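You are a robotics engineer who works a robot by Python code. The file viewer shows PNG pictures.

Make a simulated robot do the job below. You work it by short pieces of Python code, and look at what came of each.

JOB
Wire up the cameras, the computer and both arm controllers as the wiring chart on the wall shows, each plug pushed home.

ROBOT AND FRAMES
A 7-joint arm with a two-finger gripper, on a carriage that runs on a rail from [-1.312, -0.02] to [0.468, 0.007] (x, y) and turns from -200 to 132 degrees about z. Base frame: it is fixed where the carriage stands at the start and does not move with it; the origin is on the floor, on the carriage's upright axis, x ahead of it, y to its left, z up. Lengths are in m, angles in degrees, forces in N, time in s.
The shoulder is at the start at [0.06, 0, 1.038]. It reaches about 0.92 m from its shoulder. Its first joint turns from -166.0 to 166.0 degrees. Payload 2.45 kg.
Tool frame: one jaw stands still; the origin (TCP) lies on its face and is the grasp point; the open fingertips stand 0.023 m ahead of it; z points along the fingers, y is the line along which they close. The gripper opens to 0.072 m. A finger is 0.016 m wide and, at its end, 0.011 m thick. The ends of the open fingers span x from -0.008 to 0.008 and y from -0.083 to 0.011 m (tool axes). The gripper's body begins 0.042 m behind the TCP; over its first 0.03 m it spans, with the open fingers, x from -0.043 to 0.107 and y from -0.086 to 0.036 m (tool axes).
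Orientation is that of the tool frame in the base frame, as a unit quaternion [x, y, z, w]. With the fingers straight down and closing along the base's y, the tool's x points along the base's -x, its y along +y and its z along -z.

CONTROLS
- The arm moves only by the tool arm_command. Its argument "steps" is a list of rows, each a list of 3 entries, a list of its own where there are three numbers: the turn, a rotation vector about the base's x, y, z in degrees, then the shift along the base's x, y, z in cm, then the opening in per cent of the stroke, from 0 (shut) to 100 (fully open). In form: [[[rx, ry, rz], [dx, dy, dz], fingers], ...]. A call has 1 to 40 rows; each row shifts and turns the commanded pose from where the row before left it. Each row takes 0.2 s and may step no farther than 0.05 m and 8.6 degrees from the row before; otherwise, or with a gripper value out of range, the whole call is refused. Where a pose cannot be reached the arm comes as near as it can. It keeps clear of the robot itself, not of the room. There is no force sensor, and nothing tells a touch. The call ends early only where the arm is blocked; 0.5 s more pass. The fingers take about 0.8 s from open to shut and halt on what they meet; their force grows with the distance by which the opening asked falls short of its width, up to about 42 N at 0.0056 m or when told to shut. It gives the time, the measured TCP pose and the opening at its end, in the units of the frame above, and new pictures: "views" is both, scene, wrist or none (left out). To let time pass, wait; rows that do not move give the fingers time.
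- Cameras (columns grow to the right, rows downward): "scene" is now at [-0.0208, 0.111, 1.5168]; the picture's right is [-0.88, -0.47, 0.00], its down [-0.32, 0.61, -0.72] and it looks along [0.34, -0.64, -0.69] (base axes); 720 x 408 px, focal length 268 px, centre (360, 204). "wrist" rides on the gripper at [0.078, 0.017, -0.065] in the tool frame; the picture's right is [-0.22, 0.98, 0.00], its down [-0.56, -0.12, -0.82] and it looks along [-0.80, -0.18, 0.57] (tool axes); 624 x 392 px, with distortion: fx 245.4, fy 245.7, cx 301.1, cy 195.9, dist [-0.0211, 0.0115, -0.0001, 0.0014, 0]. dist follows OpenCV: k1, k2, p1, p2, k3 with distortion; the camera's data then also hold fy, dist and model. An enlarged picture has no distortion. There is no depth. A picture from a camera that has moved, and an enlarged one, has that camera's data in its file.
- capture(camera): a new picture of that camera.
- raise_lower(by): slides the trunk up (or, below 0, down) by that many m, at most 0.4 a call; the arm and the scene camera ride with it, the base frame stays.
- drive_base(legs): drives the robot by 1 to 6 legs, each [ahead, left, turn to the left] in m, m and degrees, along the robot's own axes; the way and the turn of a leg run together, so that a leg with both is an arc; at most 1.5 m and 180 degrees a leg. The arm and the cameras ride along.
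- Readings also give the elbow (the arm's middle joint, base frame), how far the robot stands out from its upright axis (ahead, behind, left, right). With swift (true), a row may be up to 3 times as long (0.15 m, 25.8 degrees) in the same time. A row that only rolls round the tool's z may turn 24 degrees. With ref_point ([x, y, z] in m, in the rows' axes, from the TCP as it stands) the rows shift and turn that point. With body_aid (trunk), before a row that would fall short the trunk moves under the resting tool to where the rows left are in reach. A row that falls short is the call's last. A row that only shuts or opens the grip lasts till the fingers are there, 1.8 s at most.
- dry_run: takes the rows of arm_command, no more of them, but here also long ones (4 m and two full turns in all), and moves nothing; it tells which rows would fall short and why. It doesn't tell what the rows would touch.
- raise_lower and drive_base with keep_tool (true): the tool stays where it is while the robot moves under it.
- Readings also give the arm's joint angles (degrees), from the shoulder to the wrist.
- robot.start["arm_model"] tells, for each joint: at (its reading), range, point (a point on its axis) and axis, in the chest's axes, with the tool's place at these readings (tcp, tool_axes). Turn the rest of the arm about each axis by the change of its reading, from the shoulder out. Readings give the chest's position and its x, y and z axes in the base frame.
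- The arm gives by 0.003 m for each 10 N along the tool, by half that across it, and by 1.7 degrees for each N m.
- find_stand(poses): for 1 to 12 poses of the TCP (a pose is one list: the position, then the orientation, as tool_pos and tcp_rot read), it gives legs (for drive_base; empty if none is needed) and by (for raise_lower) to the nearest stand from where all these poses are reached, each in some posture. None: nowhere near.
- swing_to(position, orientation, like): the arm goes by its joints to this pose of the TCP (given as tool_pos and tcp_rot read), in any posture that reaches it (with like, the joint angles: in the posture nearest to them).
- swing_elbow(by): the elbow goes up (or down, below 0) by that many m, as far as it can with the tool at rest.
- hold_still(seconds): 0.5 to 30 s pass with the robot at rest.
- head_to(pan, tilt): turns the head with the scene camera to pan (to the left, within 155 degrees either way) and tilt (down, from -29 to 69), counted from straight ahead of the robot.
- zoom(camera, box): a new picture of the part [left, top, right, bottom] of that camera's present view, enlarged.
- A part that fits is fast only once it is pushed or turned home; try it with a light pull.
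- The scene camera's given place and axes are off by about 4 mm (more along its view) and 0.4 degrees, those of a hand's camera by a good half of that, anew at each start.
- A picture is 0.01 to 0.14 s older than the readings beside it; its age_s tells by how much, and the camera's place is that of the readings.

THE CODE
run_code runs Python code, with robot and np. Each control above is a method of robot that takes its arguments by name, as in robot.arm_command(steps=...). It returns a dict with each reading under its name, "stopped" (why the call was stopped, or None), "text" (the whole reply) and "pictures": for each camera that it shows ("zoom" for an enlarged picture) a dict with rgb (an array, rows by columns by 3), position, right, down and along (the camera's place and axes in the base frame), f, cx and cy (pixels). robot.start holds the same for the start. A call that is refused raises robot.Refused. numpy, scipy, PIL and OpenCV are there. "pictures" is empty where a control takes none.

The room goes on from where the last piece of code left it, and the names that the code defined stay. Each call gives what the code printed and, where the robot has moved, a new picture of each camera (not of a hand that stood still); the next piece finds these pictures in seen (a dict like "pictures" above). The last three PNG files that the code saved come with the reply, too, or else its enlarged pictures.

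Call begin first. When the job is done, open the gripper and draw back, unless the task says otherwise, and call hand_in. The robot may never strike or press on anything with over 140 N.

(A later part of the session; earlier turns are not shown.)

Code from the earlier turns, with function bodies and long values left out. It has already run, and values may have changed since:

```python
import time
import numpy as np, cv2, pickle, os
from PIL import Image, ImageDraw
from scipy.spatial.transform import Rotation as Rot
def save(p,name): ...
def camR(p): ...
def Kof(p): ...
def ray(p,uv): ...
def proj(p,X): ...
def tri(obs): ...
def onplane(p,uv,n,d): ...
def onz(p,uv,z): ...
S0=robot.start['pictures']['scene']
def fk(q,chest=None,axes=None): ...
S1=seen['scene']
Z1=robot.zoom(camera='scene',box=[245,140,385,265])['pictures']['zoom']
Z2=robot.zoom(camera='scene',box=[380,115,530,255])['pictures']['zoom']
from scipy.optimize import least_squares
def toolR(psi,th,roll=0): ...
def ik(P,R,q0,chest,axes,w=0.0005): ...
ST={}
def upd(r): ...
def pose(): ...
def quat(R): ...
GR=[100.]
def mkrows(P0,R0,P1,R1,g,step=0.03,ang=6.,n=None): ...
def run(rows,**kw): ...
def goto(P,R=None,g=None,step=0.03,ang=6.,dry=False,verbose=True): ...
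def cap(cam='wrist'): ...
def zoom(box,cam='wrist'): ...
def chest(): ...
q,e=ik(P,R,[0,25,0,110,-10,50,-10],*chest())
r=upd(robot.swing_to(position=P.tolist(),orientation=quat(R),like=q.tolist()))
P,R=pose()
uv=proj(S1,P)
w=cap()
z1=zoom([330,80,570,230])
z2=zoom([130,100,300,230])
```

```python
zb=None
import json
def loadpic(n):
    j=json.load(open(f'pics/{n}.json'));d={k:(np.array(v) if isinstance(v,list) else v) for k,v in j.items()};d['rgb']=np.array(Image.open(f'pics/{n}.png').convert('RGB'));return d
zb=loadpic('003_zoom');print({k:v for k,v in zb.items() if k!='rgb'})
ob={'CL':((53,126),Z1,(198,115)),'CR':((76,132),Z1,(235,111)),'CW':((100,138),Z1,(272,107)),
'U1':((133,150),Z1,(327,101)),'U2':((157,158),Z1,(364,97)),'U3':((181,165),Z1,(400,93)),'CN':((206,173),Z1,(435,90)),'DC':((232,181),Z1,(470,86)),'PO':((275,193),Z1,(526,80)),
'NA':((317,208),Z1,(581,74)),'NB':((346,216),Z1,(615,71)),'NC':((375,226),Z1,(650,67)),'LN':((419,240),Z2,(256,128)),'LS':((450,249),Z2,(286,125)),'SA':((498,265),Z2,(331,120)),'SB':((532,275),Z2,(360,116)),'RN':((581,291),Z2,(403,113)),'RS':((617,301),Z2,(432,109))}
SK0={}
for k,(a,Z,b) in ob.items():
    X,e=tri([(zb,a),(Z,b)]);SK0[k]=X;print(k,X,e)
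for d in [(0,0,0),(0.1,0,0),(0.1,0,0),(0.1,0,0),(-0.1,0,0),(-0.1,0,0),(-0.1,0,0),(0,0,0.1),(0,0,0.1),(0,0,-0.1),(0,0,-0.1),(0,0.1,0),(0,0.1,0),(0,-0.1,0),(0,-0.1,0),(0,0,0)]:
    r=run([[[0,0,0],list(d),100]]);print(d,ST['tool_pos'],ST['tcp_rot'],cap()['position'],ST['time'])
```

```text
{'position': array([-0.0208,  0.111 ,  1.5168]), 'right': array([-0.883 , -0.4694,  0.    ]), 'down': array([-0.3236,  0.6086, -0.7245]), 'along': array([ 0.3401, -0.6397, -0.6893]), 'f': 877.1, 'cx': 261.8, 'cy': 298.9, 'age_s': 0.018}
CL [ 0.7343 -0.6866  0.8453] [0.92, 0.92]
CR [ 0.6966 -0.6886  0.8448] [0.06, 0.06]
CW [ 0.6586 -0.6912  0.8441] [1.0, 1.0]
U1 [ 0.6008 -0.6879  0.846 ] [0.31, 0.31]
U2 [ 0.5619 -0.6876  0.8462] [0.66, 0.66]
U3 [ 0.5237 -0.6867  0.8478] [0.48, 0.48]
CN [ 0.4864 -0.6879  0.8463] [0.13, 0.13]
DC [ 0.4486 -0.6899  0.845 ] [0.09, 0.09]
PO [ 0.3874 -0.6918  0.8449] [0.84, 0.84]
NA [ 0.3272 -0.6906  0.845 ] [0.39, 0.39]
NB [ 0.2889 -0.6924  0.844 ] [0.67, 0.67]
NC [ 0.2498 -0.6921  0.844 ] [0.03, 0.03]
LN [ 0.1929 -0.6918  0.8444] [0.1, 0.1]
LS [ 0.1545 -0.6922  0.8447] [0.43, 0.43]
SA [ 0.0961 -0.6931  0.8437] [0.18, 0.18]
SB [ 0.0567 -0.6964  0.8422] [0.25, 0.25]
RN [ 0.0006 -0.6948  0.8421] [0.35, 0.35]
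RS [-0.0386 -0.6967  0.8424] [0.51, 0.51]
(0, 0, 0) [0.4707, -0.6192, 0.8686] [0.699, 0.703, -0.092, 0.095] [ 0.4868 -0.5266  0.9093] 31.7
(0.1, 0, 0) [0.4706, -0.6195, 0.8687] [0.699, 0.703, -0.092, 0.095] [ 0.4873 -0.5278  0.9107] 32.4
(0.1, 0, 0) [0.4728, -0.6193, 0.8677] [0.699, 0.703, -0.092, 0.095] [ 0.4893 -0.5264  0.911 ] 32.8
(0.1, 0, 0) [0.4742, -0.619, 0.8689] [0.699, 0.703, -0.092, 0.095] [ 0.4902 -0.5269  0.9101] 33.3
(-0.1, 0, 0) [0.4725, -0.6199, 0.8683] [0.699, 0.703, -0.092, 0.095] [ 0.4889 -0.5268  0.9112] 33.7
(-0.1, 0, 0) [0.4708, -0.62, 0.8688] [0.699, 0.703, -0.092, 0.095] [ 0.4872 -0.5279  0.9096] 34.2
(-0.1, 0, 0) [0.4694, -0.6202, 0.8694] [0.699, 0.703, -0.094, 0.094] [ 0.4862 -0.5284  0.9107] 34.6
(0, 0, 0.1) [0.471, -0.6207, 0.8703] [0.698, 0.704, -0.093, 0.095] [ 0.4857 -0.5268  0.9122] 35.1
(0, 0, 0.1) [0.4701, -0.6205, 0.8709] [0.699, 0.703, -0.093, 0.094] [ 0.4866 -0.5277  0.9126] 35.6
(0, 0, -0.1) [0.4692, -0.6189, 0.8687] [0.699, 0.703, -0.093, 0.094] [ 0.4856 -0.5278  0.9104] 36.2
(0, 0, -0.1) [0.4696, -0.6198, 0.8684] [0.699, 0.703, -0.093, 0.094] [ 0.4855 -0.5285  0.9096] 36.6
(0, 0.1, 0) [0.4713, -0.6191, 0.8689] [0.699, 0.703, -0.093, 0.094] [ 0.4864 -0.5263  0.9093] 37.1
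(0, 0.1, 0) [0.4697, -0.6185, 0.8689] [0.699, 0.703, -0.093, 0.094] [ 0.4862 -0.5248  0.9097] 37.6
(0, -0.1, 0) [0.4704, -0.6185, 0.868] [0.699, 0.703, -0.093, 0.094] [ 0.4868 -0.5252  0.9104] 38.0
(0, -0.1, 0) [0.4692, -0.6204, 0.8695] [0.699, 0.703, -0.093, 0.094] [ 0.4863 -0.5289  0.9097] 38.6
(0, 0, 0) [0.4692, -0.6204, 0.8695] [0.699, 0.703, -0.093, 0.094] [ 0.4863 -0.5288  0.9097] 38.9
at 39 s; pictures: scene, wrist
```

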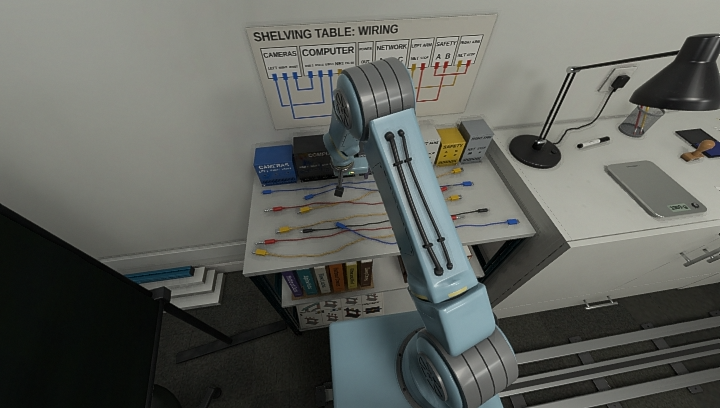

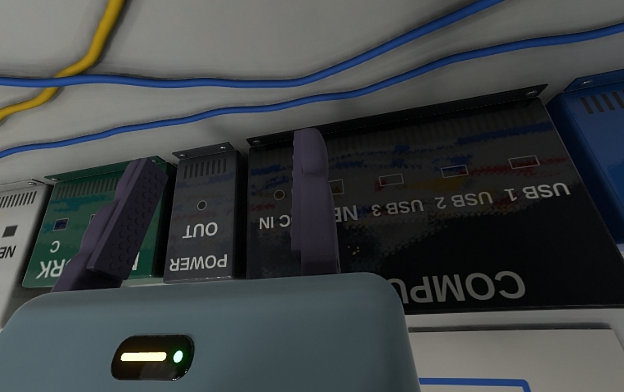

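```python
lib5=r'''
CMD={}
def sync(P=None,R=None):
    p,r=pose()
    CMD['P']=np.array(p if P is None else P,float);CMD['R']=np.array(r if R is None else R,float)
def run(rows,**kw):
    r=None
    for i in range(0,len(rows),40):
        ch=rows[i:i+40]
        r=upd(robot.arm_command(steps=ch,**kw))
        for a,b,g in ch:
            CMD['R']=Rot.from_rotvec(a,degrees=True).as_matrix()@CMD['R'];CMD['P']=CMD['P']+np.array(b)/100;GR[0]=g
        if r['stopped']:
            print(r['text']);sync();raise RuntimeError('stopped: '+str(r['stopped']))
    return r
def report():
    P1,R1=pose()
    print('at',P1,'err',((P1-CMD['P'])*1000).round(1),Rot.from_matrix(R1@CMD['R'].T).as_rotvec(degrees=True).round(2),'q',ST['joint angles'],'gap',ST['finger_gap'])
def goto(P=None,R=None,g=None,step=0.03,ang=6.,dry=False,verbose=True,settle=0):
    P0,R0=CMD['P'],CMD['R']
    if R is None:R=R0
    if P is None:P=P0
    gg=GR[0] if g is None else g
    rows=mkrows(P0,R0,P,R,gg,step,ang)+[[[0,0,0],[0,0,0],float(gg)]]*settle
    if dry: return robot.dry_run(steps=rows)
    r=run(rows)
    if verbose: report()
    return r
def rel(d,**kw): return goto(CMD['P']+np.array(d),**kw)
def grip(g,n=1): return run([[[0,0,0],[0,0,0],float(g)]]*n)
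def swing(P,R,like=None):
    kw={} if like is None else {'like':[float(x) for x in like]}
    r=upd(robot.swing_to(position=[float(x) for x in P],orientation=quat(R),**kw));sync(P,R);report();return r
def tile(ims,nc=2):
    ims=[i['rgb'] if isinstance(i,dict) else i for i in ims]
    h=max(i.shape[0] for i in ims);w=max(i.shape[1] for i in ims);nr=(len(ims)+nc-1)//nc
    o=np.zeros((h*nr,w*nc,3),np.uint8)
    for k,i in enumerate(ims):
        if i.ndim==2:i=np.dstack([i]*3)
        o[k//nc*h:k//nc*h+i.shape[0],k%nc*w:k%nc*w+i.shape[1]]=i
    return o
def zat(p,X,mag=6,cam='wrist'):
    H,W=p['rgb'].shape[:2];u,v=proj(p,X);w=W/mag/2;h=H/mag/2
    u=min(max(u,w),W-w);v=min(max(v,h),H-h)
    return zoom([u-w,v-h,u+w,v+h],cam)
def gam(im,g=0.6):
    im=im['rgb'] if isinstance(im,dict) else im
    return (255*(im/255.)**g).astype(np.uint8)
'''
open('lib5.py','w').write(lib5); exec(lib5)
sync([0.4698,-0.6197,0.8690],toolR(90,-15))
SV=[]
def survey(keys=None):
    w=cap();P,R=pose();rec={'w':w,'P':P,'R':R,'cmdP':CMD['P'].copy(),'cmdR':CMD['R'].copy(),'q':list(ST['joint angles']),'z':{}}
    for k,X in SK0.items():
        c=(X-w['position'])@camR(w)
        if c[2]<0.03 or np.linalg.norm(c)>0.27: continue
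        u,v=proj(w,X)
        if not(15<u<609 and 12<v<265): continue
        if 275<u<350 and v>115: continue
        if u<180 and v>140 and u>30: continue
        rec['z'][k]=zat(w,X,6)
    SV.append(rec);return rec
t0=time.time()
goto([0.56,-0.63,0.87],toolR(90,-15),settle=1)
rec=survey();print(time.time()-t0,list(rec['z']))
save(tile([gam(z) for z in rec['z'].values()],2),'a.png')
print({k:v for k,v in list(rec['z'].values())[0].items() if k!='rgb'},{k:v for k,v in rec['w'].items() if k!='rgb'})
```

```text
at [ 0.5617 -0.6302  0.8704] err [ 1.7 -0.2  0.4] [-0.19 -0.04  0.33] q [-28.6, 50.4, -8.0, 89.5, -7.3, 30.5, 15.6] gap 0.0715
4.55483341217041 ['CR', 'CW', 'U1', 'U3', 'CN']
{'position': array([ 0.5772, -0.5386,  0.912 ]), 'right': array([ 0.9775, -0.2023,  0.0595]), 'down': array([-0.1247, -0.3268,  0.9368]), 'along': array([-0.1701, -0.9232, -0.3446]), 'f': 1449.0, 'cx': -1151.4, 'cy': 489.2, 'age_s': 0.037} {'position': array([ 0.5772, -0.5386,  0.912 ]), 'right': array([ 0.9775, -0.2023,  0.0595]), 'down': array([-0.1247, -0.3268,  0.9368]), 'along': array([-0.1701, -0.9232, -0.3446]), 'f': 245.4, 'cx': 301.1, 'cy': 195.9, 'fy': 245.7, 'dist': array([-0.0211,  0.0115, -0.0001,  0.0014,  0.    ]), 'model': 'radial', 'age_s': 0.037}
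at 40 s; pictures: scene, wrist, a.png
```

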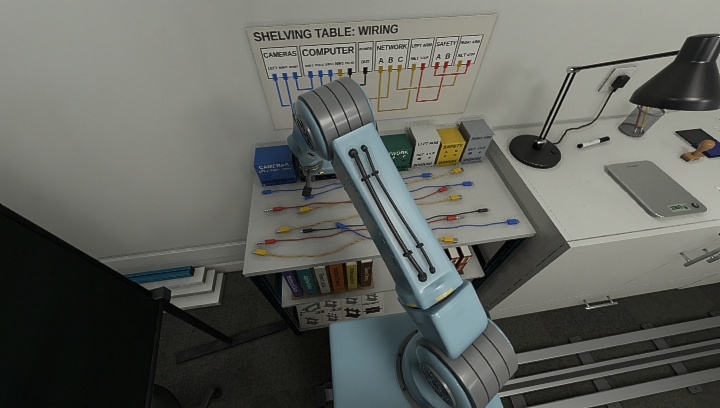

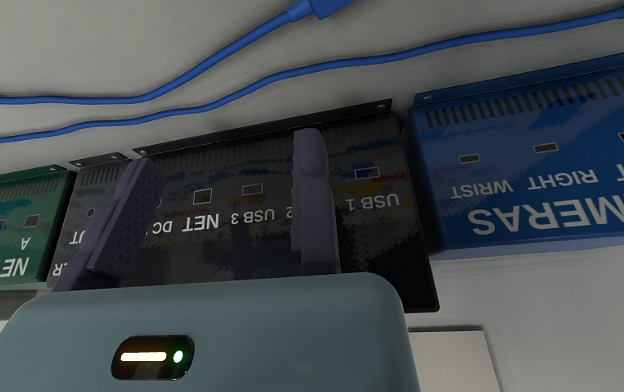

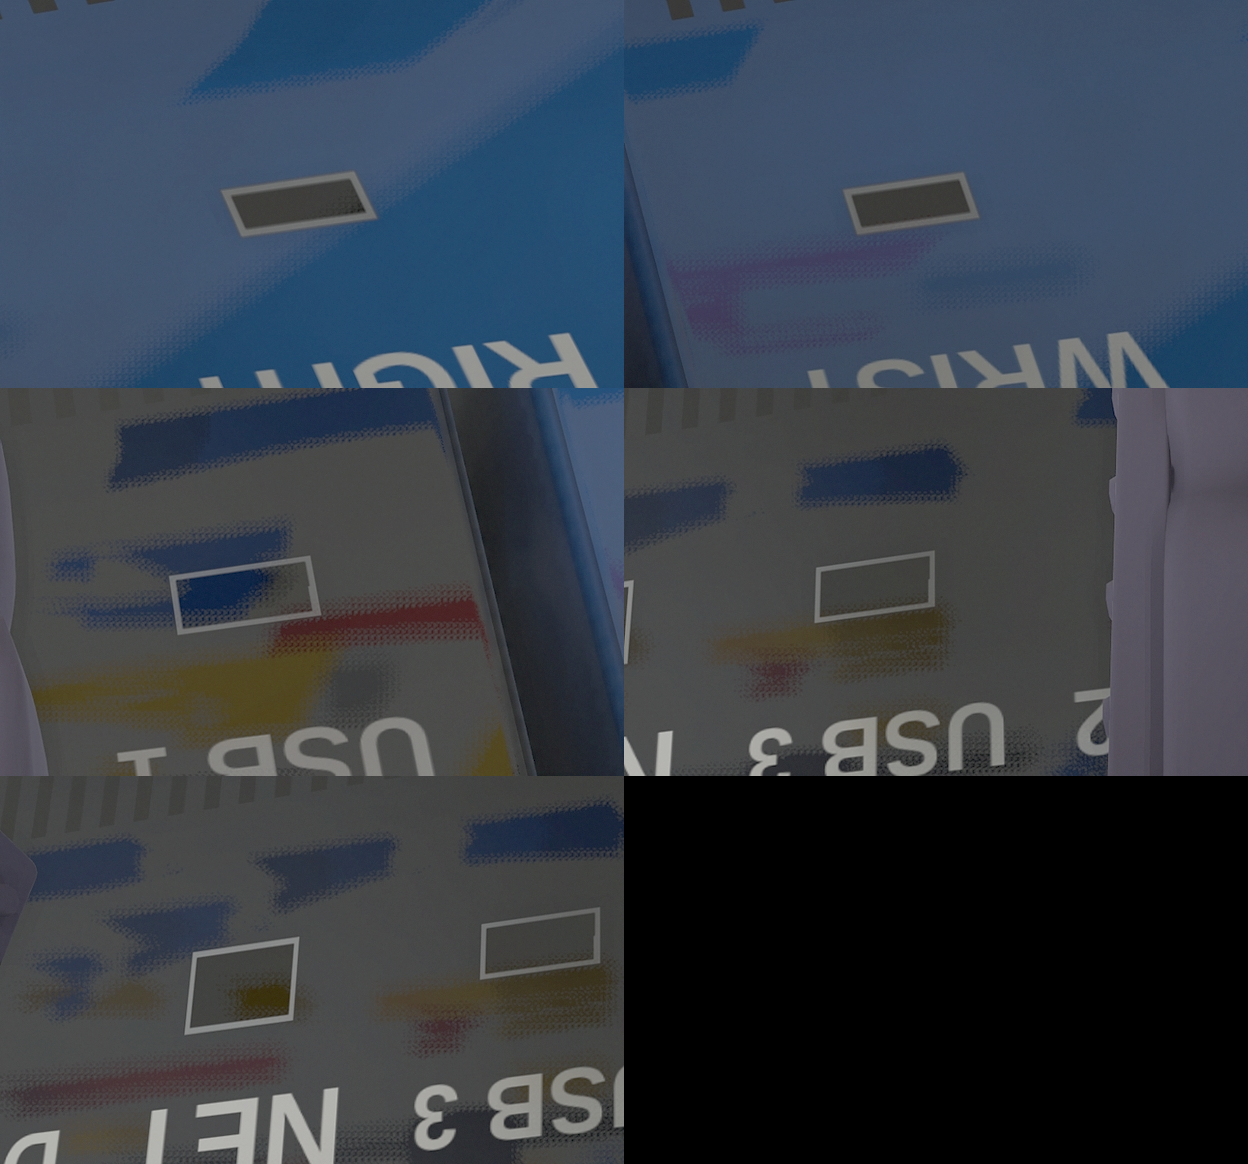

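```python
def crop(z,X,hw=110,hh=70,s=3):
    u,v=proj(z,X);im=z['rgb'];M=np.array([[s,0,-(u-hw)*s],[0,s,-(v-hh)*s]])
    return cv2.warpAffine(im,M,(2*hw*s,2*hh*s),flags=cv2.INTER_CUBIC)
for x in (0.63,0.70,0.76):
    goto([x,-0.635,0.86],toolR(90,-15),settle=1);rec=survey();print(list(rec['z']))
rec=SV[1]
save(tile([gam(crop(rec['z'][k],SK0[k]),0.5) for k in rec['z']],2),'a.png')
```

```text
at [ 0.6313 -0.633   0.8595] err [ 1.3  2.  -0.5] [-0.36 -0.04  0.33] q [-35.2, 55.5, -9.9, 80.2, -8.1, 36.5, 19.5] gap 0.0715
['CL', 'CR', 'CW', 'U1', 'U2']
at [ 0.7014 -0.6345  0.8607] err [1.4 0.5 0.7] [-0.36 -0.04  0.33] q [-40.7, 60.2, -11.5, 69.2, -9.6, 44.8, 22.3] gap 0.0715
['CL', 'CW']
at [ 0.7584 -0.6336  0.8595] err [-1.6  1.4 -0.5] [-0.19 -0.02  0.49] q [-44.3, 65.9, -12.7, 56.3, -11.6, 54.2, 23.5] gap 0.0715
['CR', 'CW']
at 44 s; pictures: scene, wrist, a.png
```

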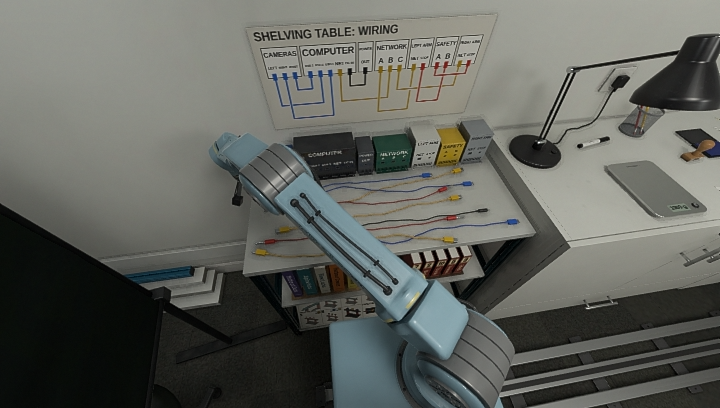

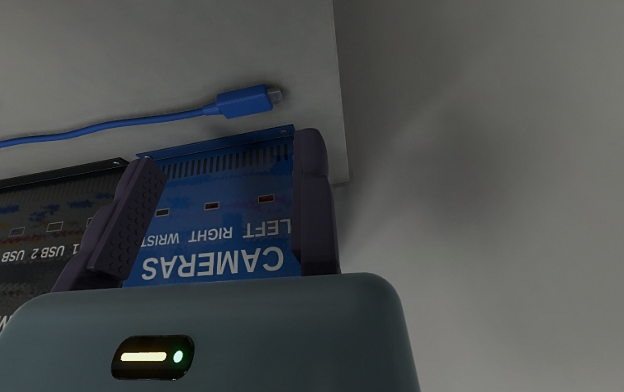

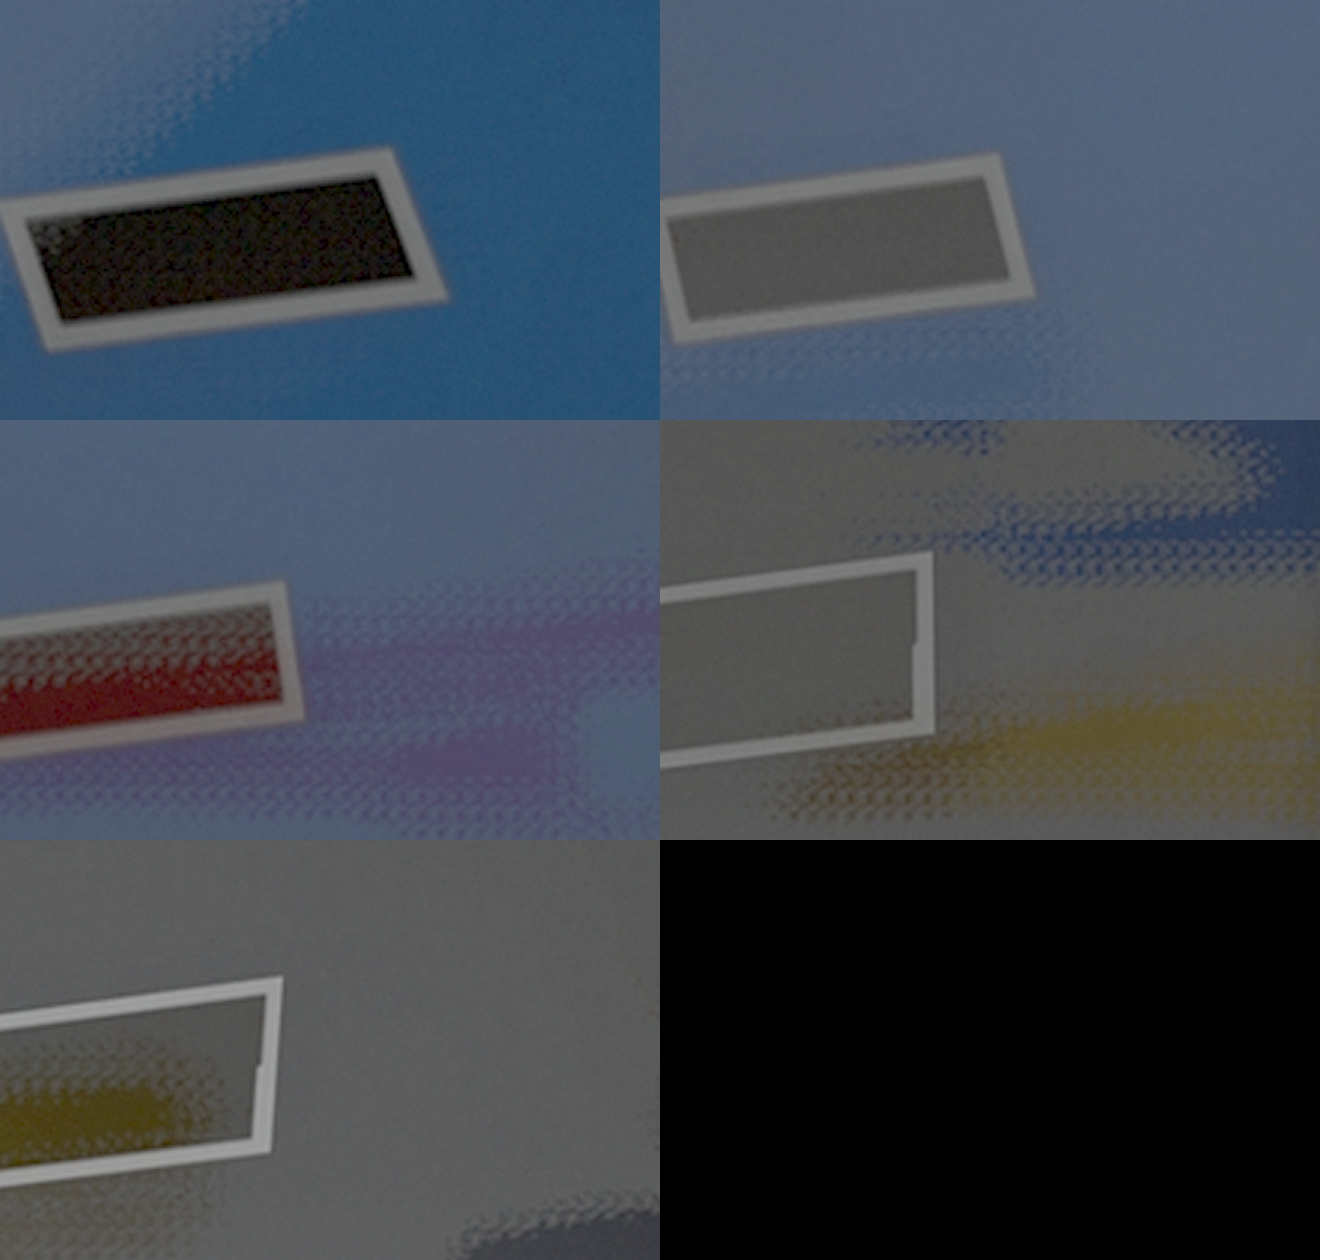

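```python
print('sideboard far corner',tri([(S0,(493,193)),(S1,(492,129))]))
for x,y,z,psi,th in [(0.66,-0.60,0.90,100,-5),(0.60,-0.62,0.88,75,-15),(0.52,-0.635,0.86,90,-15),(0.45,-0.62,0.88,105,-10),(0.39,-0.635,0.86,90,-15),(0.33,-0.62,0.89,75,-5),(0.27,-0.635,0.86,90,-15),(0.21,-0.62,0.88,105,-15),(0.15,-0.635,0.86,90,-15),(0.10,-0.62,0.89,78,-5),(0.04,-0.635,0.87,90,-15)]:
    goto([x,y,z],toolR(psi,th),settle=1);rec=survey();print(list(rec['z']))
```

```text
sideboard far corner (array([-0.1041, -0.768 ,  0.8784]), [6.05, 6.05])
at [ 0.659  -0.5998  0.9005] err [-1.   0.2  0.5] [-0.19 -0.22  0.16] q [-34.3, 52.3, -4.8, 77.0, -11.5, 53.5, 5.2] gap 0.0715
['CL', 'U1', 'U2']
at [ 0.5986 -0.6212  0.88  ] err [-1.4 -1.2  0. ] [-0.08 -0.01 -0.08] q [-38.6, 52.0, -16.9, 85.8, -4.4, 37.6, 30.3] gap 0.0715
['CR', 'CW', 'U3', 'CN', 'DC']
at [ 0.5223 -0.6356  0.8613] err [ 2.3 -0.6  1.3] [-0.11  0.22  0.46] q [-24.1, 50.3, -6.8, 92.0, -6.5, 27.2, 12.4] gap 0.0715
['CW', 'U1', 'U2', 'CN', 'DC']
at [ 0.452  -0.6191  0.8804] err [2.  0.9 0.4] [-0.43  0.22  0.31] q [-9.9, 45.9, 3.1, 96.5, -12.3, 31.7, -8.3] gap 0.0715
['U1', 'U2', 'U3', 'PO']
at [ 0.3924 -0.6373  0.8597] err [ 2.4 -2.3 -0.3] [-0.53 -0.07  0.09] q [-7.7, 47.6, -1.8, 98.7, -6.1, 21.3, 1.6] gap 0.0715
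['U3', 'CN', 'DC', 'NA']
at [ 0.3301 -0.6214  0.89  ] err [ 0.1 -1.4 -0. ] [-0.3   0.12  0.02] q [-3.8, 45.2, -5.1, 95.4, -6.5, 40.0, 1.8] gap 0.0715
['DC', 'PO', 'NC', 'LN']
at [ 0.2704 -0.6356  0.8596] err [ 0.4 -0.6 -0.4] [-0.27  0.06  0.48] q [8.6, 47.6, 3.1, 98.6, -6.9, 21.5, -11.5] gap 0.0715
['PO', 'NA', 'LN']
at [ 0.21   -0.6209  0.8787] err [-0.  -0.9 -1.3] [-0.35  0.21  0.04] q [23.6, 46.3, 13.9, 98.7, -13.3, 26.1, -31.1] gap 0.0715
['PO', 'NA', 'NB', 'LN', 'LS']
at [ 0.1497 -0.6355  0.8606] err [-0.3 -0.5  0.6] [-0.19  0.12  0.31] q [24.1, 50.4, 8.3, 92.2, -10.1, 27.1, -24.2] gap 0.0715
['NB', 'NC', 'LN', 'SA', 'SB']
at [ 0.1016 -0.6209  0.8918] err [ 1.6 -0.9  1.8] [-0.36  0.17  0.21] q [23.4, 49.9, 1.8, 84.2, -13.0, 47.2, -22.6] gap 0.0715
['LN', 'LS', 'RN', 'RS']
at [ 0.0417 -0.6363  0.871 ] err [ 1.7 -1.3  1. ] [-0.36  0.28  0.29] q [34.4, 54.4, 10.6, 80.6, -12.0, 37.2, -37.4] gap 0.0715
['LN', 'LS', 'SA', 'RN', 'RS']
at 58 s; pictures: scene, wrist, 160_zoom.png, 161_zoom.png, 162_zoom.png
```

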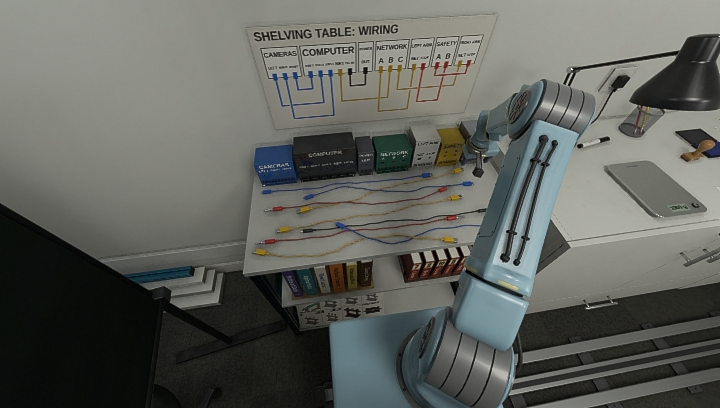

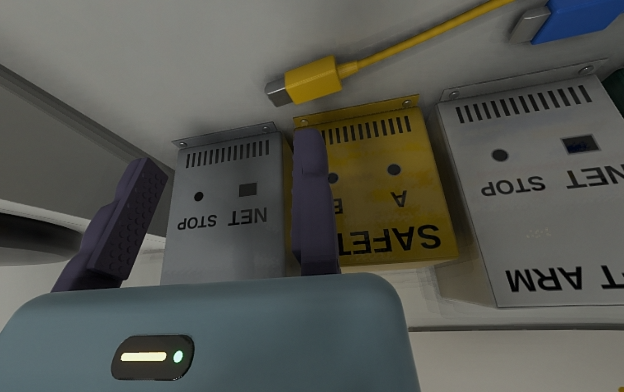

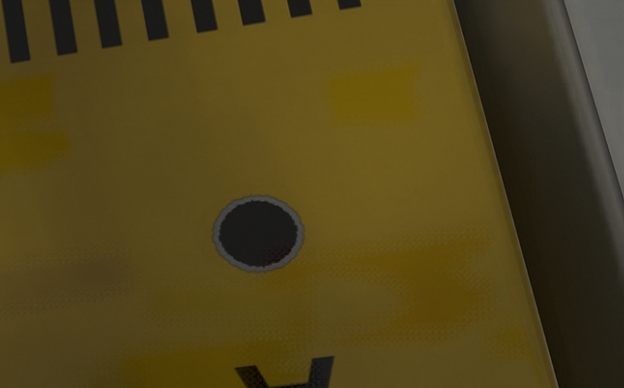

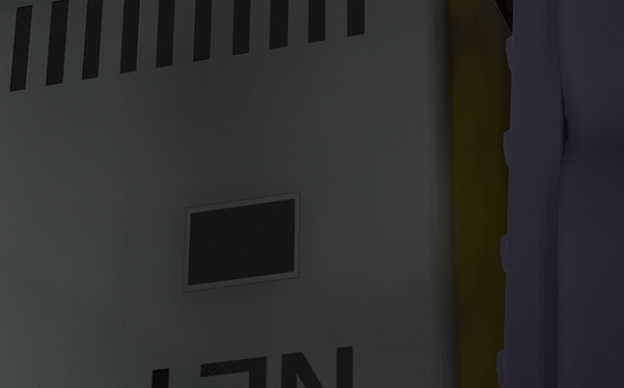

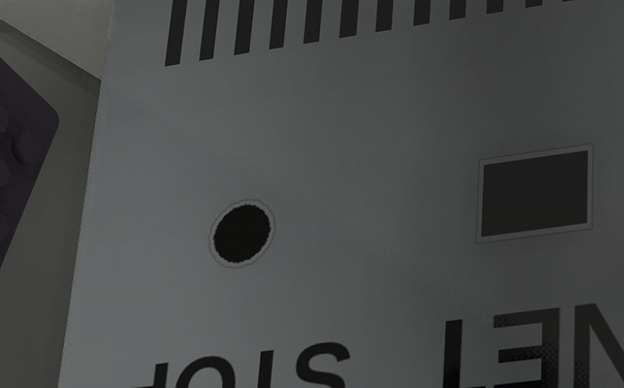

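```python
lib6=r'''
from scipy.ndimage import map_coordinates, gaussian_filter, gaussian_filter1d
TYP={'CL':'c','CR':'c','CW':'c','U1':'a','U2':'a','U3':'a','CN':'n','NA':'n','NB':'n','NC':'n','LN':'n','RN':'n','DC':'d','PO':'d','LS':'j','SA':'j','SB':'j','RS':'j'}
def rectify(p,O,ex,ey,hw,hh,res=0.0001):
    xs=np.arange(-hw,hw+res/2,res);ys=np.arange(-hh,hh+res/2,res)
    G=np.array(O)+xs[None,:,None]*np.array(ex)+ys[:,None,None]*np.array(ey)
    uv=fproj(p,G.reshape(-1,3)).reshape(len(ys),len(xs),2).astype(np.float32)
    return cv2.remap(p['rgb'],uv[...,0],uv[...,1],cv2.INTER_LINEAR)
def fproj(p,X):
    c=(np.atleast_2d(X)-p['position'])@camR(p)
    return cproj(p,c)
def cproj(p,c):
    z=np.maximum(c[:,2],1e-4);x=c[:,0]/z;y=c[:,1]/z
    d=p.get('dist',None)
    if d is not None:
        r2=x*x+y*y;k=1+d[0]*r2+d[1]*r2*r2
        x,y=x*k+2*d[2]*x*y+d[3]*(r2+2*x*x),y*k+d[2]*(r2+2*y*y)+2*d[3]*x*y
    return np.stack([p['f']*x+p['cx'],p.get('fy',p['f'])*y+p['cy']],1)
def blank(): save(np.zeros((8,8,3),np.uint8),'a.png')
'''
open('lib6.py','w').write(lib6); exec(lib6)
ims=[]
for k in SK0:
    row=[rectify(rec['z'][k],SK0[k],[-1,0,0],[0,0,-1],0.014,0.010,0.0002) for rec in SV if k in rec['z']]
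    row=(row+[np.zeros_like(row[0])]*5)[:5]
    ims.append(np.hstack(row))
save(gam(tile(ims,2)),'a.png')
```

```text
at 58 s; pictures: a.png
```

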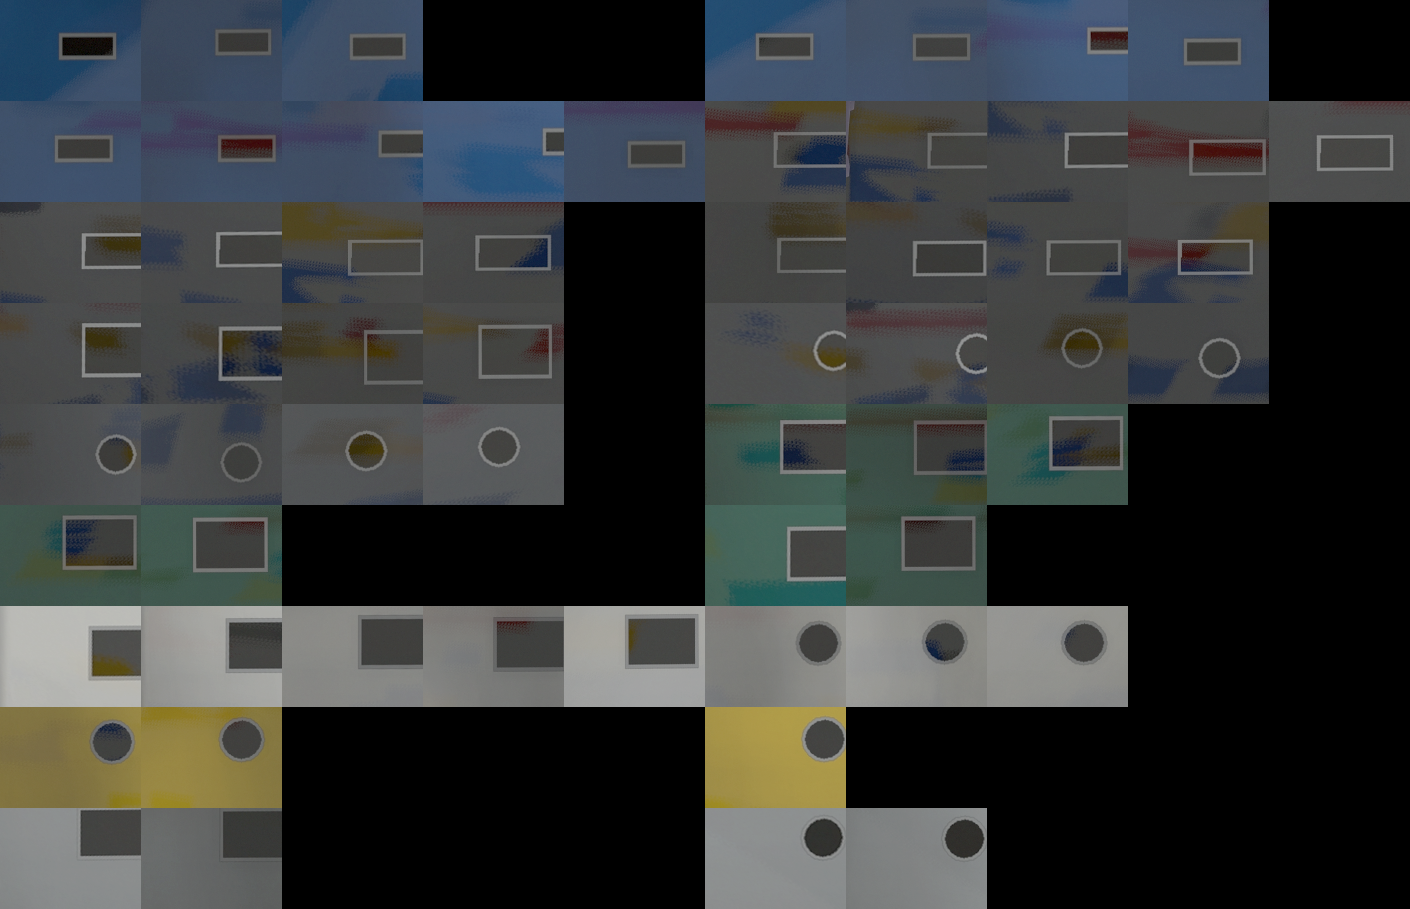

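```python
lib7=r'''
SZ={'c':(0.0050,0.0019),'a':(0.00685,0.0028),'n':(0.0067,0.0048),'d':(0.0034,),'j':(0.0038,)}
def outline(sz,n=10):
    if len(sz)==1:
        a=np.linspace(0,2*np.pi,4*n,endpoint=False);N=np.stack([np.cos(a),np.sin(a)],1);return N*sz[0],N
    a,b=sz;t=np.linspace(-0.8,0.8,n);o=np.ones(n);z=np.zeros(n)
    P=np.r_[np.c_[a*t,b*o],np.c_[a*t,-b*o],np.c_[a*o,b*t],np.c_[-a*o,b*t]]
    N=np.r_[np.c_[z,o],np.c_[z,-o],np.c_[o,z],np.c_[-o,z]]
    return P,N
def gray(im): return im.astype(np.float32).mean(2)
def find_socket(p,X,typ,ex=(1,0,0),hw=0.022,hh=0.014,scales=(0.96,0.98,1,1.02,1.04),res=0.0001,win=3):
    ex=np.array(ex,float);ey=np.array([0,0,1.])
    im=rectify(p,X,ex,ey,hw,hh,res);g=gaussian_filter(gray(im),1.0)
    gy,gx=np.gradient(g);H,W=g.shape
    best=None
    for s in scales:
        P,N=outline(np.array(SZ[typ])*s,12)
        sc=np.zeros((H,W),np.float32)
        for (a,b),(nx,ny) in zip(P/res,N):
            M=np.array([[1,0,a],[0,1,b]],np.float32)
            e=cv2.warpAffine(gx*nx+gy*ny,M,(W,H),flags=cv2.INTER_LINEAR|cv2.WARP_INVERSE_MAP)
            sc+=np.sign(e)*np.sqrt(np.minimum(np.abs(e),6))
        j,i=np.unravel_index(sc.argmax(),sc.shape)
        if best is None or sc[j,i]>best[0]:best=(sc[j,i],i,j,s)
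    _,i,j,s=best
    P,N=outline(np.array(SZ[typ])*s,12);t=np.arange(-win-1,win+1.01,0.25);pts=[];ok=[]
    for c,n in zip(P/res+[i,j],N):
        L=c+t[:,None]*n;v=map_coordinates(g,[L[:,1],L[:,0]],order=3,mode='nearest');d=np.gradient(v)*4
        k=d.argmax();good=0<k<len(t)-1 and d[k]>0.8
        tt=t[k]
        if good: tt+=0.25*0.5*(d[k-1]-d[k+1])/(d[k-1]-2*d[k]+d[k+1]-1e-9)
        pts.append(c+tt*n);ok.append(good)
    pts=np.array(pts);ok=np.array(ok)
    G=np.array(X)+(pts[:,:1]*res-hw)*ex+(pts[:,1:]*res-hh)*ey
    c=(G-p['position'])@camR(p)
    C=np.array(X)+(i*res-hw)*ex+(j*res-hh)*ey
    vis=im.copy()
    for q_,o in zip(pts,ok): cv2.circle(vis,(int(round(q_[0])),int(round(q_[1]))),1,(0,255,0) if o else (255,0,0),-1)
    return dict(rays=(c/c[:,2:])[ok],N=N[ok],C=C,s=s,score=best[0]/48,vis=vis[::-1,::-1])
'''
open('lib7.py','w').write(lib7); exec(lib7)
t0=time.time();ims=[]
for i,rec in enumerate(SV):
    rec['d']={}
    for k,z in rec['z'].items():
        d=find_socket(z,SK0[k]+[-0.006,0,0.002],TYP[k]);rec['d'][k]=d;ims.append(cv2.resize(gam(d['vis']),None,fx=0.4,fy=0.4,interpolation=cv2.INTER_AREA))
    print(i,[(k,len(d['N']),d['s'],round(float(d['score']),1)) for k,d in rec['d'].items()])
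print(time.time()-t0);save(tile(ims,8),'a.png')
```

```text
0 [('CR', 48, 1, 2.4), ('CW', 48, 1.02, 2.4), ('U1', 48, 1.02, 2.4), ('U3', 48, 1, 2.4), ('CN', 48, 0.96, 2.4)]
1 [('CL', 48, 1, 2.4), ('CR', 48, 1, 2.4), ('CW', 48, 1.02, 2.4), ('U1', 48, 1.02, 2.4), ('U2', 48, 1, 2.4)]
2 [('CL', 48, 1, 2.4), ('CW', 48, 1, 2.4)]
3 [('CR', 48, 0.98, 2.4), ('CW', 48, 0.98, 2.4)]
4 [('CL', 48, 0.98, 2.4), ('U1', 48, 1, 2.4), ('U2', 48, 0.98, 2.4)]
5 [('CR', 48, 1, 2.4), ('CW', 48, 1.02, 2.4), ('U3', 48, 0.98, 2.4), ('CN', 48, 0.96, 2.4), ('DC', 48, 0.96, 2.4)]
6 [('CW', 48, 1.02, 2.4), ('U1', 48, 1.02, 2.4), ('U2', 48, 1.02, 2.4), ('CN', 48, 0.98, 2.4), ('DC', 48, 0.98, 2.4)]
7 [('U1', 48, 1, 2.4), ('U2', 48, 1, 2.4), ('U3', 48, 1, 2.4), ('PO', 48, 0.98, 2.4)]
8 [('U3', 48, 1, 2.4), ('CN', 48, 0.98, 2.4), ('DC', 48, 1, 2.4), ('NA', 48, 0.96, 2.4)]
9 [('DC', 48, 1, 2.4), ('PO', 48, 1, 2.4), ('NC', 48, 0.96, 2.4), ('LN', 48, 0.96, 2.4)]
10 [('PO', 48, 1, 2.4), ('NA', 48, 1, 2.4), ('LN', 48, 0.98, 2.4)]
11 [('PO', 48, 1, 2.4), ('NA', 48, 0.98, 2.3), ('NB', 48, 1, 2.4), ('LN', 48, 0.98, 2.4), ('LS', 48, 1, 2.4)]
12 [('NB', 48, 1, 2.4), ('NC', 48, 1, 2.4), ('LN', 48, 0.98, 2.4), ('SA', 48, 1, 2.4), ('SB', 48, 1, 2.4)]
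13 [('LN', 48, 0.98, 2.4), ('LS', 48, 1, 2.4), ('RN', 48, 0.96, 2.4), ('RS', 48, 0.96, 2.4)]
14 [('LN', 48, 1.04, 2.4), ('LS', 48, 1.02, 2.4), ('SA', 48, 1, 2.4), ('RN', 48, 0.98, 2.4), ('RS', 48, 0.98, 2.4)]
68.81622433662415
at 58 s; pictures: a.png
```

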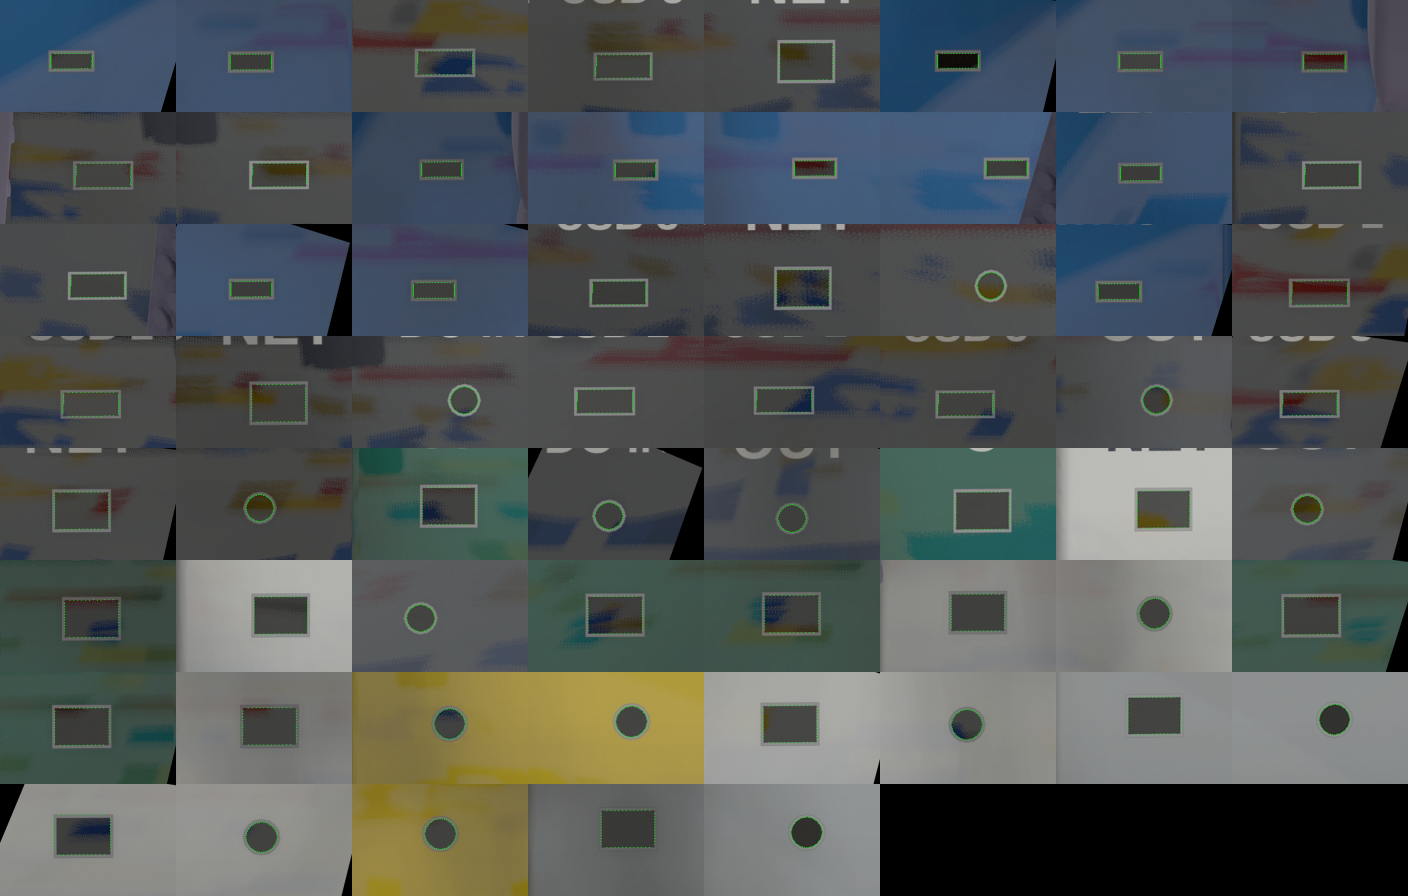

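```python
keys=list(SK0);DEV={'CL':0,'CR':0,'CW':0,'U1':1,'U2':1,'U3':1,'CN':1,'DC':1,'PO':2,'NA':3,'NB':3,'NC':3,'LN':4,'LS':4,'SA':5,'SB':5,'RN':6,'RS':6}
nv=len(SV)
def unpack(x):
    he=x[:6];V=x[6:6+6*nv].reshape(nv,6);o=6+6*nv
    S=x[o:o+72].reshape(18,4);D=x[o+72:o+72+14].reshape(7,2);return he,V,S,D
XD={d:np.mean([SK0[k][0] for k in keys if DEV[k]==d]) for d in range(7)}
def resid(x,detail=False):
    he,V,S,D=unpack(x);out=[];det=[]
    for i,rec in enumerate(SV):
        w=rec['w'];R0=camR(w)
        R=Rot.from_rotvec(V[i,3:]).as_matrix()@R0@Rot.from_rotvec(he[3:]).as_matrix();C=w['position']+R0@he[:3]+V[i,:3]
        for k,d in rec['d'].items():
            j=keys.index(k);y0,yaw=D[DEV[k]];n=np.array([-np.sin(yaw),np.cos(yaw),0]);ex=np.array([np.cos(yaw),np.sin(yaw),0])
            O=np.array([S[j,0],y0+np.tan(yaw)*(S[j,0]-XD[DEV[k]]),S[j,1]])
            v=d['rays']@R.T;G=C+v*(((O-C)@n)/(v@n))[:,None]-O
            q=np.c_[G@ex,G[:,2]]
            if TYP[k] in 'dj': e=np.linalg.norm(q,axis=1)-S[j,2]
            else: e=(q*d['N']).sum(1)-np.abs(d['N'])@S[j,2:4]
            out.append(e/0.0001);det.append((i,k,e.std()*1000))
    out+= [(V[:,:3]/0.0006).ravel(),(V[:,3:]/np.radians(0.12)).ravel(),he[:3]/0.0025,he[3:]/np.radians(0.25),(D[:,1]-D[:,1].mean())/0.003,(S[:,3]-0.003)/0.1]
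    if detail:return det
    return np.concatenate(out)
x0=np.r_[np.zeros(6+6*nv),np.array([[SK0[k][0]-0.005,0.846,SZ[TYP[k]][0],SZ[TYP[k]][-1]] for k in keys]).ravel(),np.array([[-0.695,0.01]]*7).ravel()]
s=least_squares(resid,x0,x_scale=1e-3,loss='soft_l1',f_scale=2)
he,V,S,D=unpack(s.x)
print('he',he[:3]*1000,np.degrees(he[3:]));print(np.c_[V[:,:3]*1000,np.degrees(V[:,3:])].round(2));print(D)
for k,v in zip(keys,S):print(k,v[:2],(v[2:]*2000).round(2))
print(np.round([d[2] for d in resid(s.x,True)],3))
cov=np.linalg.inv(s.jac.T@s.jac);print(np.sqrt(np.diag(cov))[:6]*1000)
blank()
```

```text
he [ 1.3612 -1.4172  2.3083] [ 0.2853 -0.152  -0.0775]
[[ 0.37 -0.07 -0.32  0.02  0.06 -0.02]
 [ 0.48 -0.64 -0.19  0.02  0.04 -0.07]
 [ 0.19  0.64 -0.48  0.06 -0.07 -0.04]
 [-0.03 -0.48 -1.21  0.08 -0.11  0.1 ]
 [-0.14  0.3   0.02  0.04 -0.08 -0.  ]
 [-1.29  0.16  0.16 -0.01  0.08  0.01]
 [ 0.38 -0.92  0.71 -0.1  -0.08  0.08]
 [-0.44  0.24  0.42 -0.06  0.01 -0.01]
 [-0.76  1.01  0.54 -0.01  0.07 -0.2 ]
 [ 0.22  0.06  1.04 -0.06  0.13 -0.05]
 [ 0.02  0.02  0.36 -0.02 -0.03  0.03]
 [-0.06 -0.02 -0.2   0.08 -0.07  0.12]
 [ 0.17  0.22  0.39  0.03 -0.01  0.1 ]
 [-0.81  0.2  -0.45  0.13 -0.1   0.03]
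 [ 2.4  -0.87 -1.02 -0.08  0.27 -0.15]]
[[-0.6836  0.0118]
 [-0.6856  0.0115]
 [-0.687   0.0137]
 [-0.6884  0.0111]
 [-0.6897  0.0134]
 [-0.6901  0.0098]
 [-0.6899  0.0082]]
CL [0.7286 0.8452] [9.65 3.64]
CR [0.6905 0.8452] [9.65 3.65]
CW [0.6523 0.8452] [9.64 3.65]
U1 [0.5941 0.8452] [13.32  5.72]
U2 [0.5561 0.8453] [13.31  5.72]
U3 [0.518  0.8453] [13.29  5.71]
CN [0.4801 0.8453] [13.04  9.06]
DC [0.4422 0.8454] [6.55 6.  ]
PO [0.3812 0.8456] [6.56 6.  ]
NA [0.3203 0.8455] [13.08  9.07]
NB [0.2821 0.8455] [13.06  9.05]
NC [0.2442 0.8455] [13.04  9.05]
LN [0.1863 0.8456] [13.08  9.1 ]
LS [0.1485 0.8455] [7.4 6. ]
SA [0.0913 0.846 ] [7.34 6.  ]
SB [0.0539 0.8461] [7.34 6.  ]
RN [-0.0025  0.8469] [12.73  8.85]
RS [-0.0395  0.8471] [7.25 6.  ]
[0.009 0.009 0.046 0.043 0.007 0.009 0.008 0.014 0.047 0.043 0.008 0.006 0.009 0.007 0.007 0.045 0.042 0.01  0.011 0.045 0.026 0.045 0.006 0.045 0.043 0.011
 0.047 0.042 0.042 0.043 0.046 0.041 0.013 0.051 0.01  0.048 0.048 0.015 0.019 0.047 0.009 0.006 0.047 0.01  0.008 0.034 0.056 0.006 0.011 0.02  0.049 0.046
 0.014 0.052 0.009 0.039 0.156 0.066 0.053 0.012 0.048]
[1.0201 1.7459 1.2572 1.8118 1.1221 0.9494]
at 58 s; pictures: a.png
```

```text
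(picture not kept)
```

```python
del SV[14]['d']['LN']
def resid2(x):
    r=resid(x);he,V,S,D=unpack(x);xs=np.array([XD[d] for d in range(7)])
    yaw=D[:,1].mean();e=D[:,0]-yaw*xs
    return np.r_[r,(e-e.mean())/0.00005,(D[:,1]-yaw)/0.0002,(S[:,1]-S[:,1].mean())/0.00005]
s1=least_squares(resid,s.x,x_scale=1e-3,loss='soft_l1',f_scale=2)
he,V,S,D=unpack(s1.x);print(D,S[:,1])
s2=least_squares(resid2,s1.x,x_scale=1e-3,loss='soft_l1',f_scale=2)
he,V,S,D=unpack(s2.x)
print('he',he[:3]*1000,np.degrees(he[3:]));print(np.c_[V[:,:3]*1000,np.degrees(V[:,3:])].round(2));print(D)
SK={};SSZ={}
for k,v in zip(keys,S):
    y0,yaw=D[DEV[k]];SK[k]=np.array([v[0],y0+np.tan(yaw)*(v[0]-XD[DEV[k]]),v[1]]);SSZ[k]=v[2:3] if TYP[k] in 'dj' else v[2:4]
    print(k,SK[k],(SSZ[k]*2000).round(2))
print(np.diff(S[:,0])*1000)
print(np.round([d[2] for d in resid(s2.x,True)],3))
HE=he.copy();YAW=D[:,1].mean();print(np.degrees(YAW))
pickle.dump((SK,SSZ,HE,YAW),open('map.pkl','wb'))
blank()
```

```text
[[-0.6836  0.0134]
 [-0.6859  0.0129]
 [-0.6875  0.0153]
 [-0.689   0.0138]
 [-0.6907  0.0135]
 [-0.692   0.0126]
 [-0.6929  0.0128]] [0.8453 0.8453 0.8453 0.8454 0.8454 0.8454 0.8454 0.8454 0.8456 0.8455 0.8455 0.8455 0.8455 0.8455 0.8454 0.8455 0.8456 0.8457]
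he [ 1.2474 -1.056   2.5301] [ 0.318  -0.0878 -0.0829]
[[ 0.5  -0.05 -0.31  0.03  0.05 -0.02]
 [ 0.53 -0.55 -0.16  0.02  0.04 -0.07]
 [ 0.14  0.75 -0.45  0.06 -0.06 -0.05]
 [-0.22 -0.42 -1.19  0.08 -0.1   0.09]
 [-0.21  0.38  0.05  0.04 -0.06  0.  ]
 [-1.15  0.15  0.15 -0.01  0.09  0.02]
 [ 0.56 -0.9   0.71 -0.1  -0.08  0.08]
 [-0.48  0.13  0.36 -0.07 -0.03  0.03]
 [-0.69  1.    0.49 -0.02  0.05 -0.18]
 [ 0.31 -0.1   0.9  -0.09  0.12 -0.01]
 [ 0.06 -0.37  0.11 -0.03 -0.03  0.04]
 [ 0.33 -0.11 -0.27  0.06 -0.   -0.01]
 [ 0.31  0.14  0.21  0.01 -0.01  0.02]
 [-0.73  0.2  -0.33  0.09 -0.   -0.  ]
 [ 0.36 -0.15 -0.37  0.05  0.05  0.03]]
[[-0.6835  0.0136]
 [-0.6858  0.0136]
 [-0.6877  0.0136]
 [-0.6891  0.0136]
 [-0.6906  0.0136]
 [-0.6919  0.0136]
 [-0.6932  0.0136]]
CL [ 0.7285 -0.6831  0.8455] [9.62 3.64]
CR [ 0.6905 -0.6836  0.8455] [9.63 3.65]
CW [ 0.6524 -0.6841  0.8455] [9.63 3.65]
U1 [ 0.5942 -0.6849  0.8455] [13.3   5.71]
U2 [ 0.5562 -0.6854  0.8455] [13.3   5.71]
U3 [ 0.5182 -0.6859  0.8455] [13.29  5.71]
CN [ 0.4803 -0.6864  0.8455] [13.04  9.06]
DC [ 0.4423 -0.687   0.8455] [6.56]
PO [ 0.3814 -0.6878  0.8455] [6.56]
NA [ 0.3203 -0.6886  0.8455] [13.07  9.07]
NB [ 0.2822 -0.6892  0.8455] [13.05  9.06]
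NC [ 0.2442 -0.6897  0.8455] [13.05  9.06]
LN [ 0.1863 -0.6905  0.8455] [13.05  9.06]
LS [ 0.1483 -0.691   0.8455] [7.45]
SA [ 0.0904 -0.6918  0.8455] [7.45]
SB [ 0.0525 -0.6923  0.8455] [7.44]
RN [-0.0055 -0.693   0.8455] [13.06  9.06]
RS [-0.0435 -0.6936  0.8455] [7.44]
[-38.0354 -38.091  -58.1406 -38.0314 -38.0116 -37.9046 -37.9577 -60.974  -61.0685 -38.0915 -37.9443 -57.9853 -37.9439 -57.877  -37.8962 -58.0669 -37.9511]
[0.008 0.009 0.046 0.042 0.006 0.011 0.008 0.016 0.047 0.043 0.008 0.005 0.009 0.008 0.007 0.045 0.042 0.01  0.012 0.045 0.026 0.046 0.007 0.045 0.043 0.01
 0.047 0.042 0.042 0.044 0.046 0.042 0.013 0.052 0.008 0.048 0.048 0.014 0.016 0.047 0.009 0.006 0.046 0.007 0.006 0.008 0.05  0.006 0.013 0.011 0.051 0.048
 0.003 0.05  0.02  0.046 0.049 0.052 0.016 0.051]
0.7788364087459221
at 58 s; pictures: a.png
```

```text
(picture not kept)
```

```python
lib8=r'''
def fix(p):
    # camera pose corrected by the mounting error
    if p.get('fixed'): return p
    q=dict(p);R0=camR(p);R=R0@Rot.from_rotvec(HE[3:]).as_matrix()
    q['position']=np.array(p['position'])+R0@HE[:3];q['right'],q['down'],q['along']=R.T;q['fixed']=True
    return q
def cap(cam='wrist'):
    p=robot.capture(camera=cam)['pictures'][cam]
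    return fix(p) if cam=='wrist' else p
def zoom(box,cam='wrist'):
    p=robot.zoom(camera=cam,box=[float(b) for b in box])['pictures']['zoom']
    return fix(p) if cam=='wrist' else p
'''
open('lib8.py','w').write(lib8); exec(lib8)
goto([0.10,-0.52,1.0],toolR(90,0))
print(goto([0.12,-0.50,0.96],toolR(180,45),dry=True)['text'])
goto([0.12,-0.50,0.98],toolR(180,0),g=40)
print(goto([0.12,-0.50,0.93],toolR(180,45),dry=True)['text'])
goto([0.12,-0.50,0.93],toolR(180,45),settle=1)
TV=[cap()];blank()
```

```text
at [ 0.0991 -0.52    1.0007] err [-0.9 -0.   0.7] [-0.   -0.    0.24] q [30.7, 32.2, 6.0, 97.7, -19.8, 58.8, -39.2] gap 0.0715
every row is in reach
at [ 0.1196 -0.5017  0.9783] err [-0.4 -1.7 -1.7] [-0.23 -0.11  0.34] q [44.9, 33.4, 27.3, 104.9, -34.7, 54.1, -112.3] gap 0.0286
every row is in reach
at [ 0.1204 -0.5008  0.9285] err [ 0.4 -0.8 -1.5] [0.19 0.03 0.17] q [5.9, 38.3, -6.1, 116.4, -85.5, 49.7, -50.8] gap 0.0286
at 66 s; pictures: scene, wrist, a.png
```

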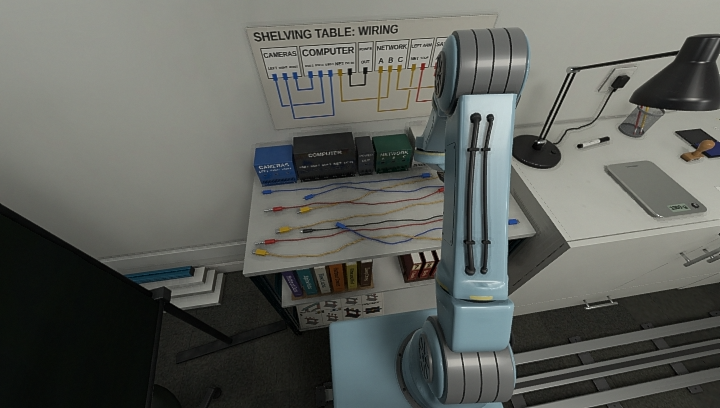

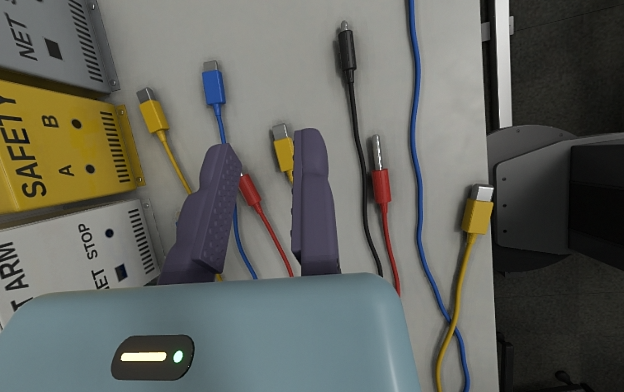

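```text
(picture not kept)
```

```python
w=TV[0]
def zuv(u,v,mag=6,cam='wrist'):
    W,H=(624,392) if cam=='wrist' else (720,408);w=W/mag/2;h=H/mag/2
    u=min(max(u,w),W-w);v=min(max(v,h),H-h)
    return zoom([u-w,v-h,u+w,v+h],cam)
ZA=[zuv(u,v,6) for u,v in [(150,110),(213,85),(283,148),(346,50),(379,172),(480,212)]]
save(gam(tile(ZA,2),0.8),'a.png')
```

```text
at 66 s; pictures: a.png
```

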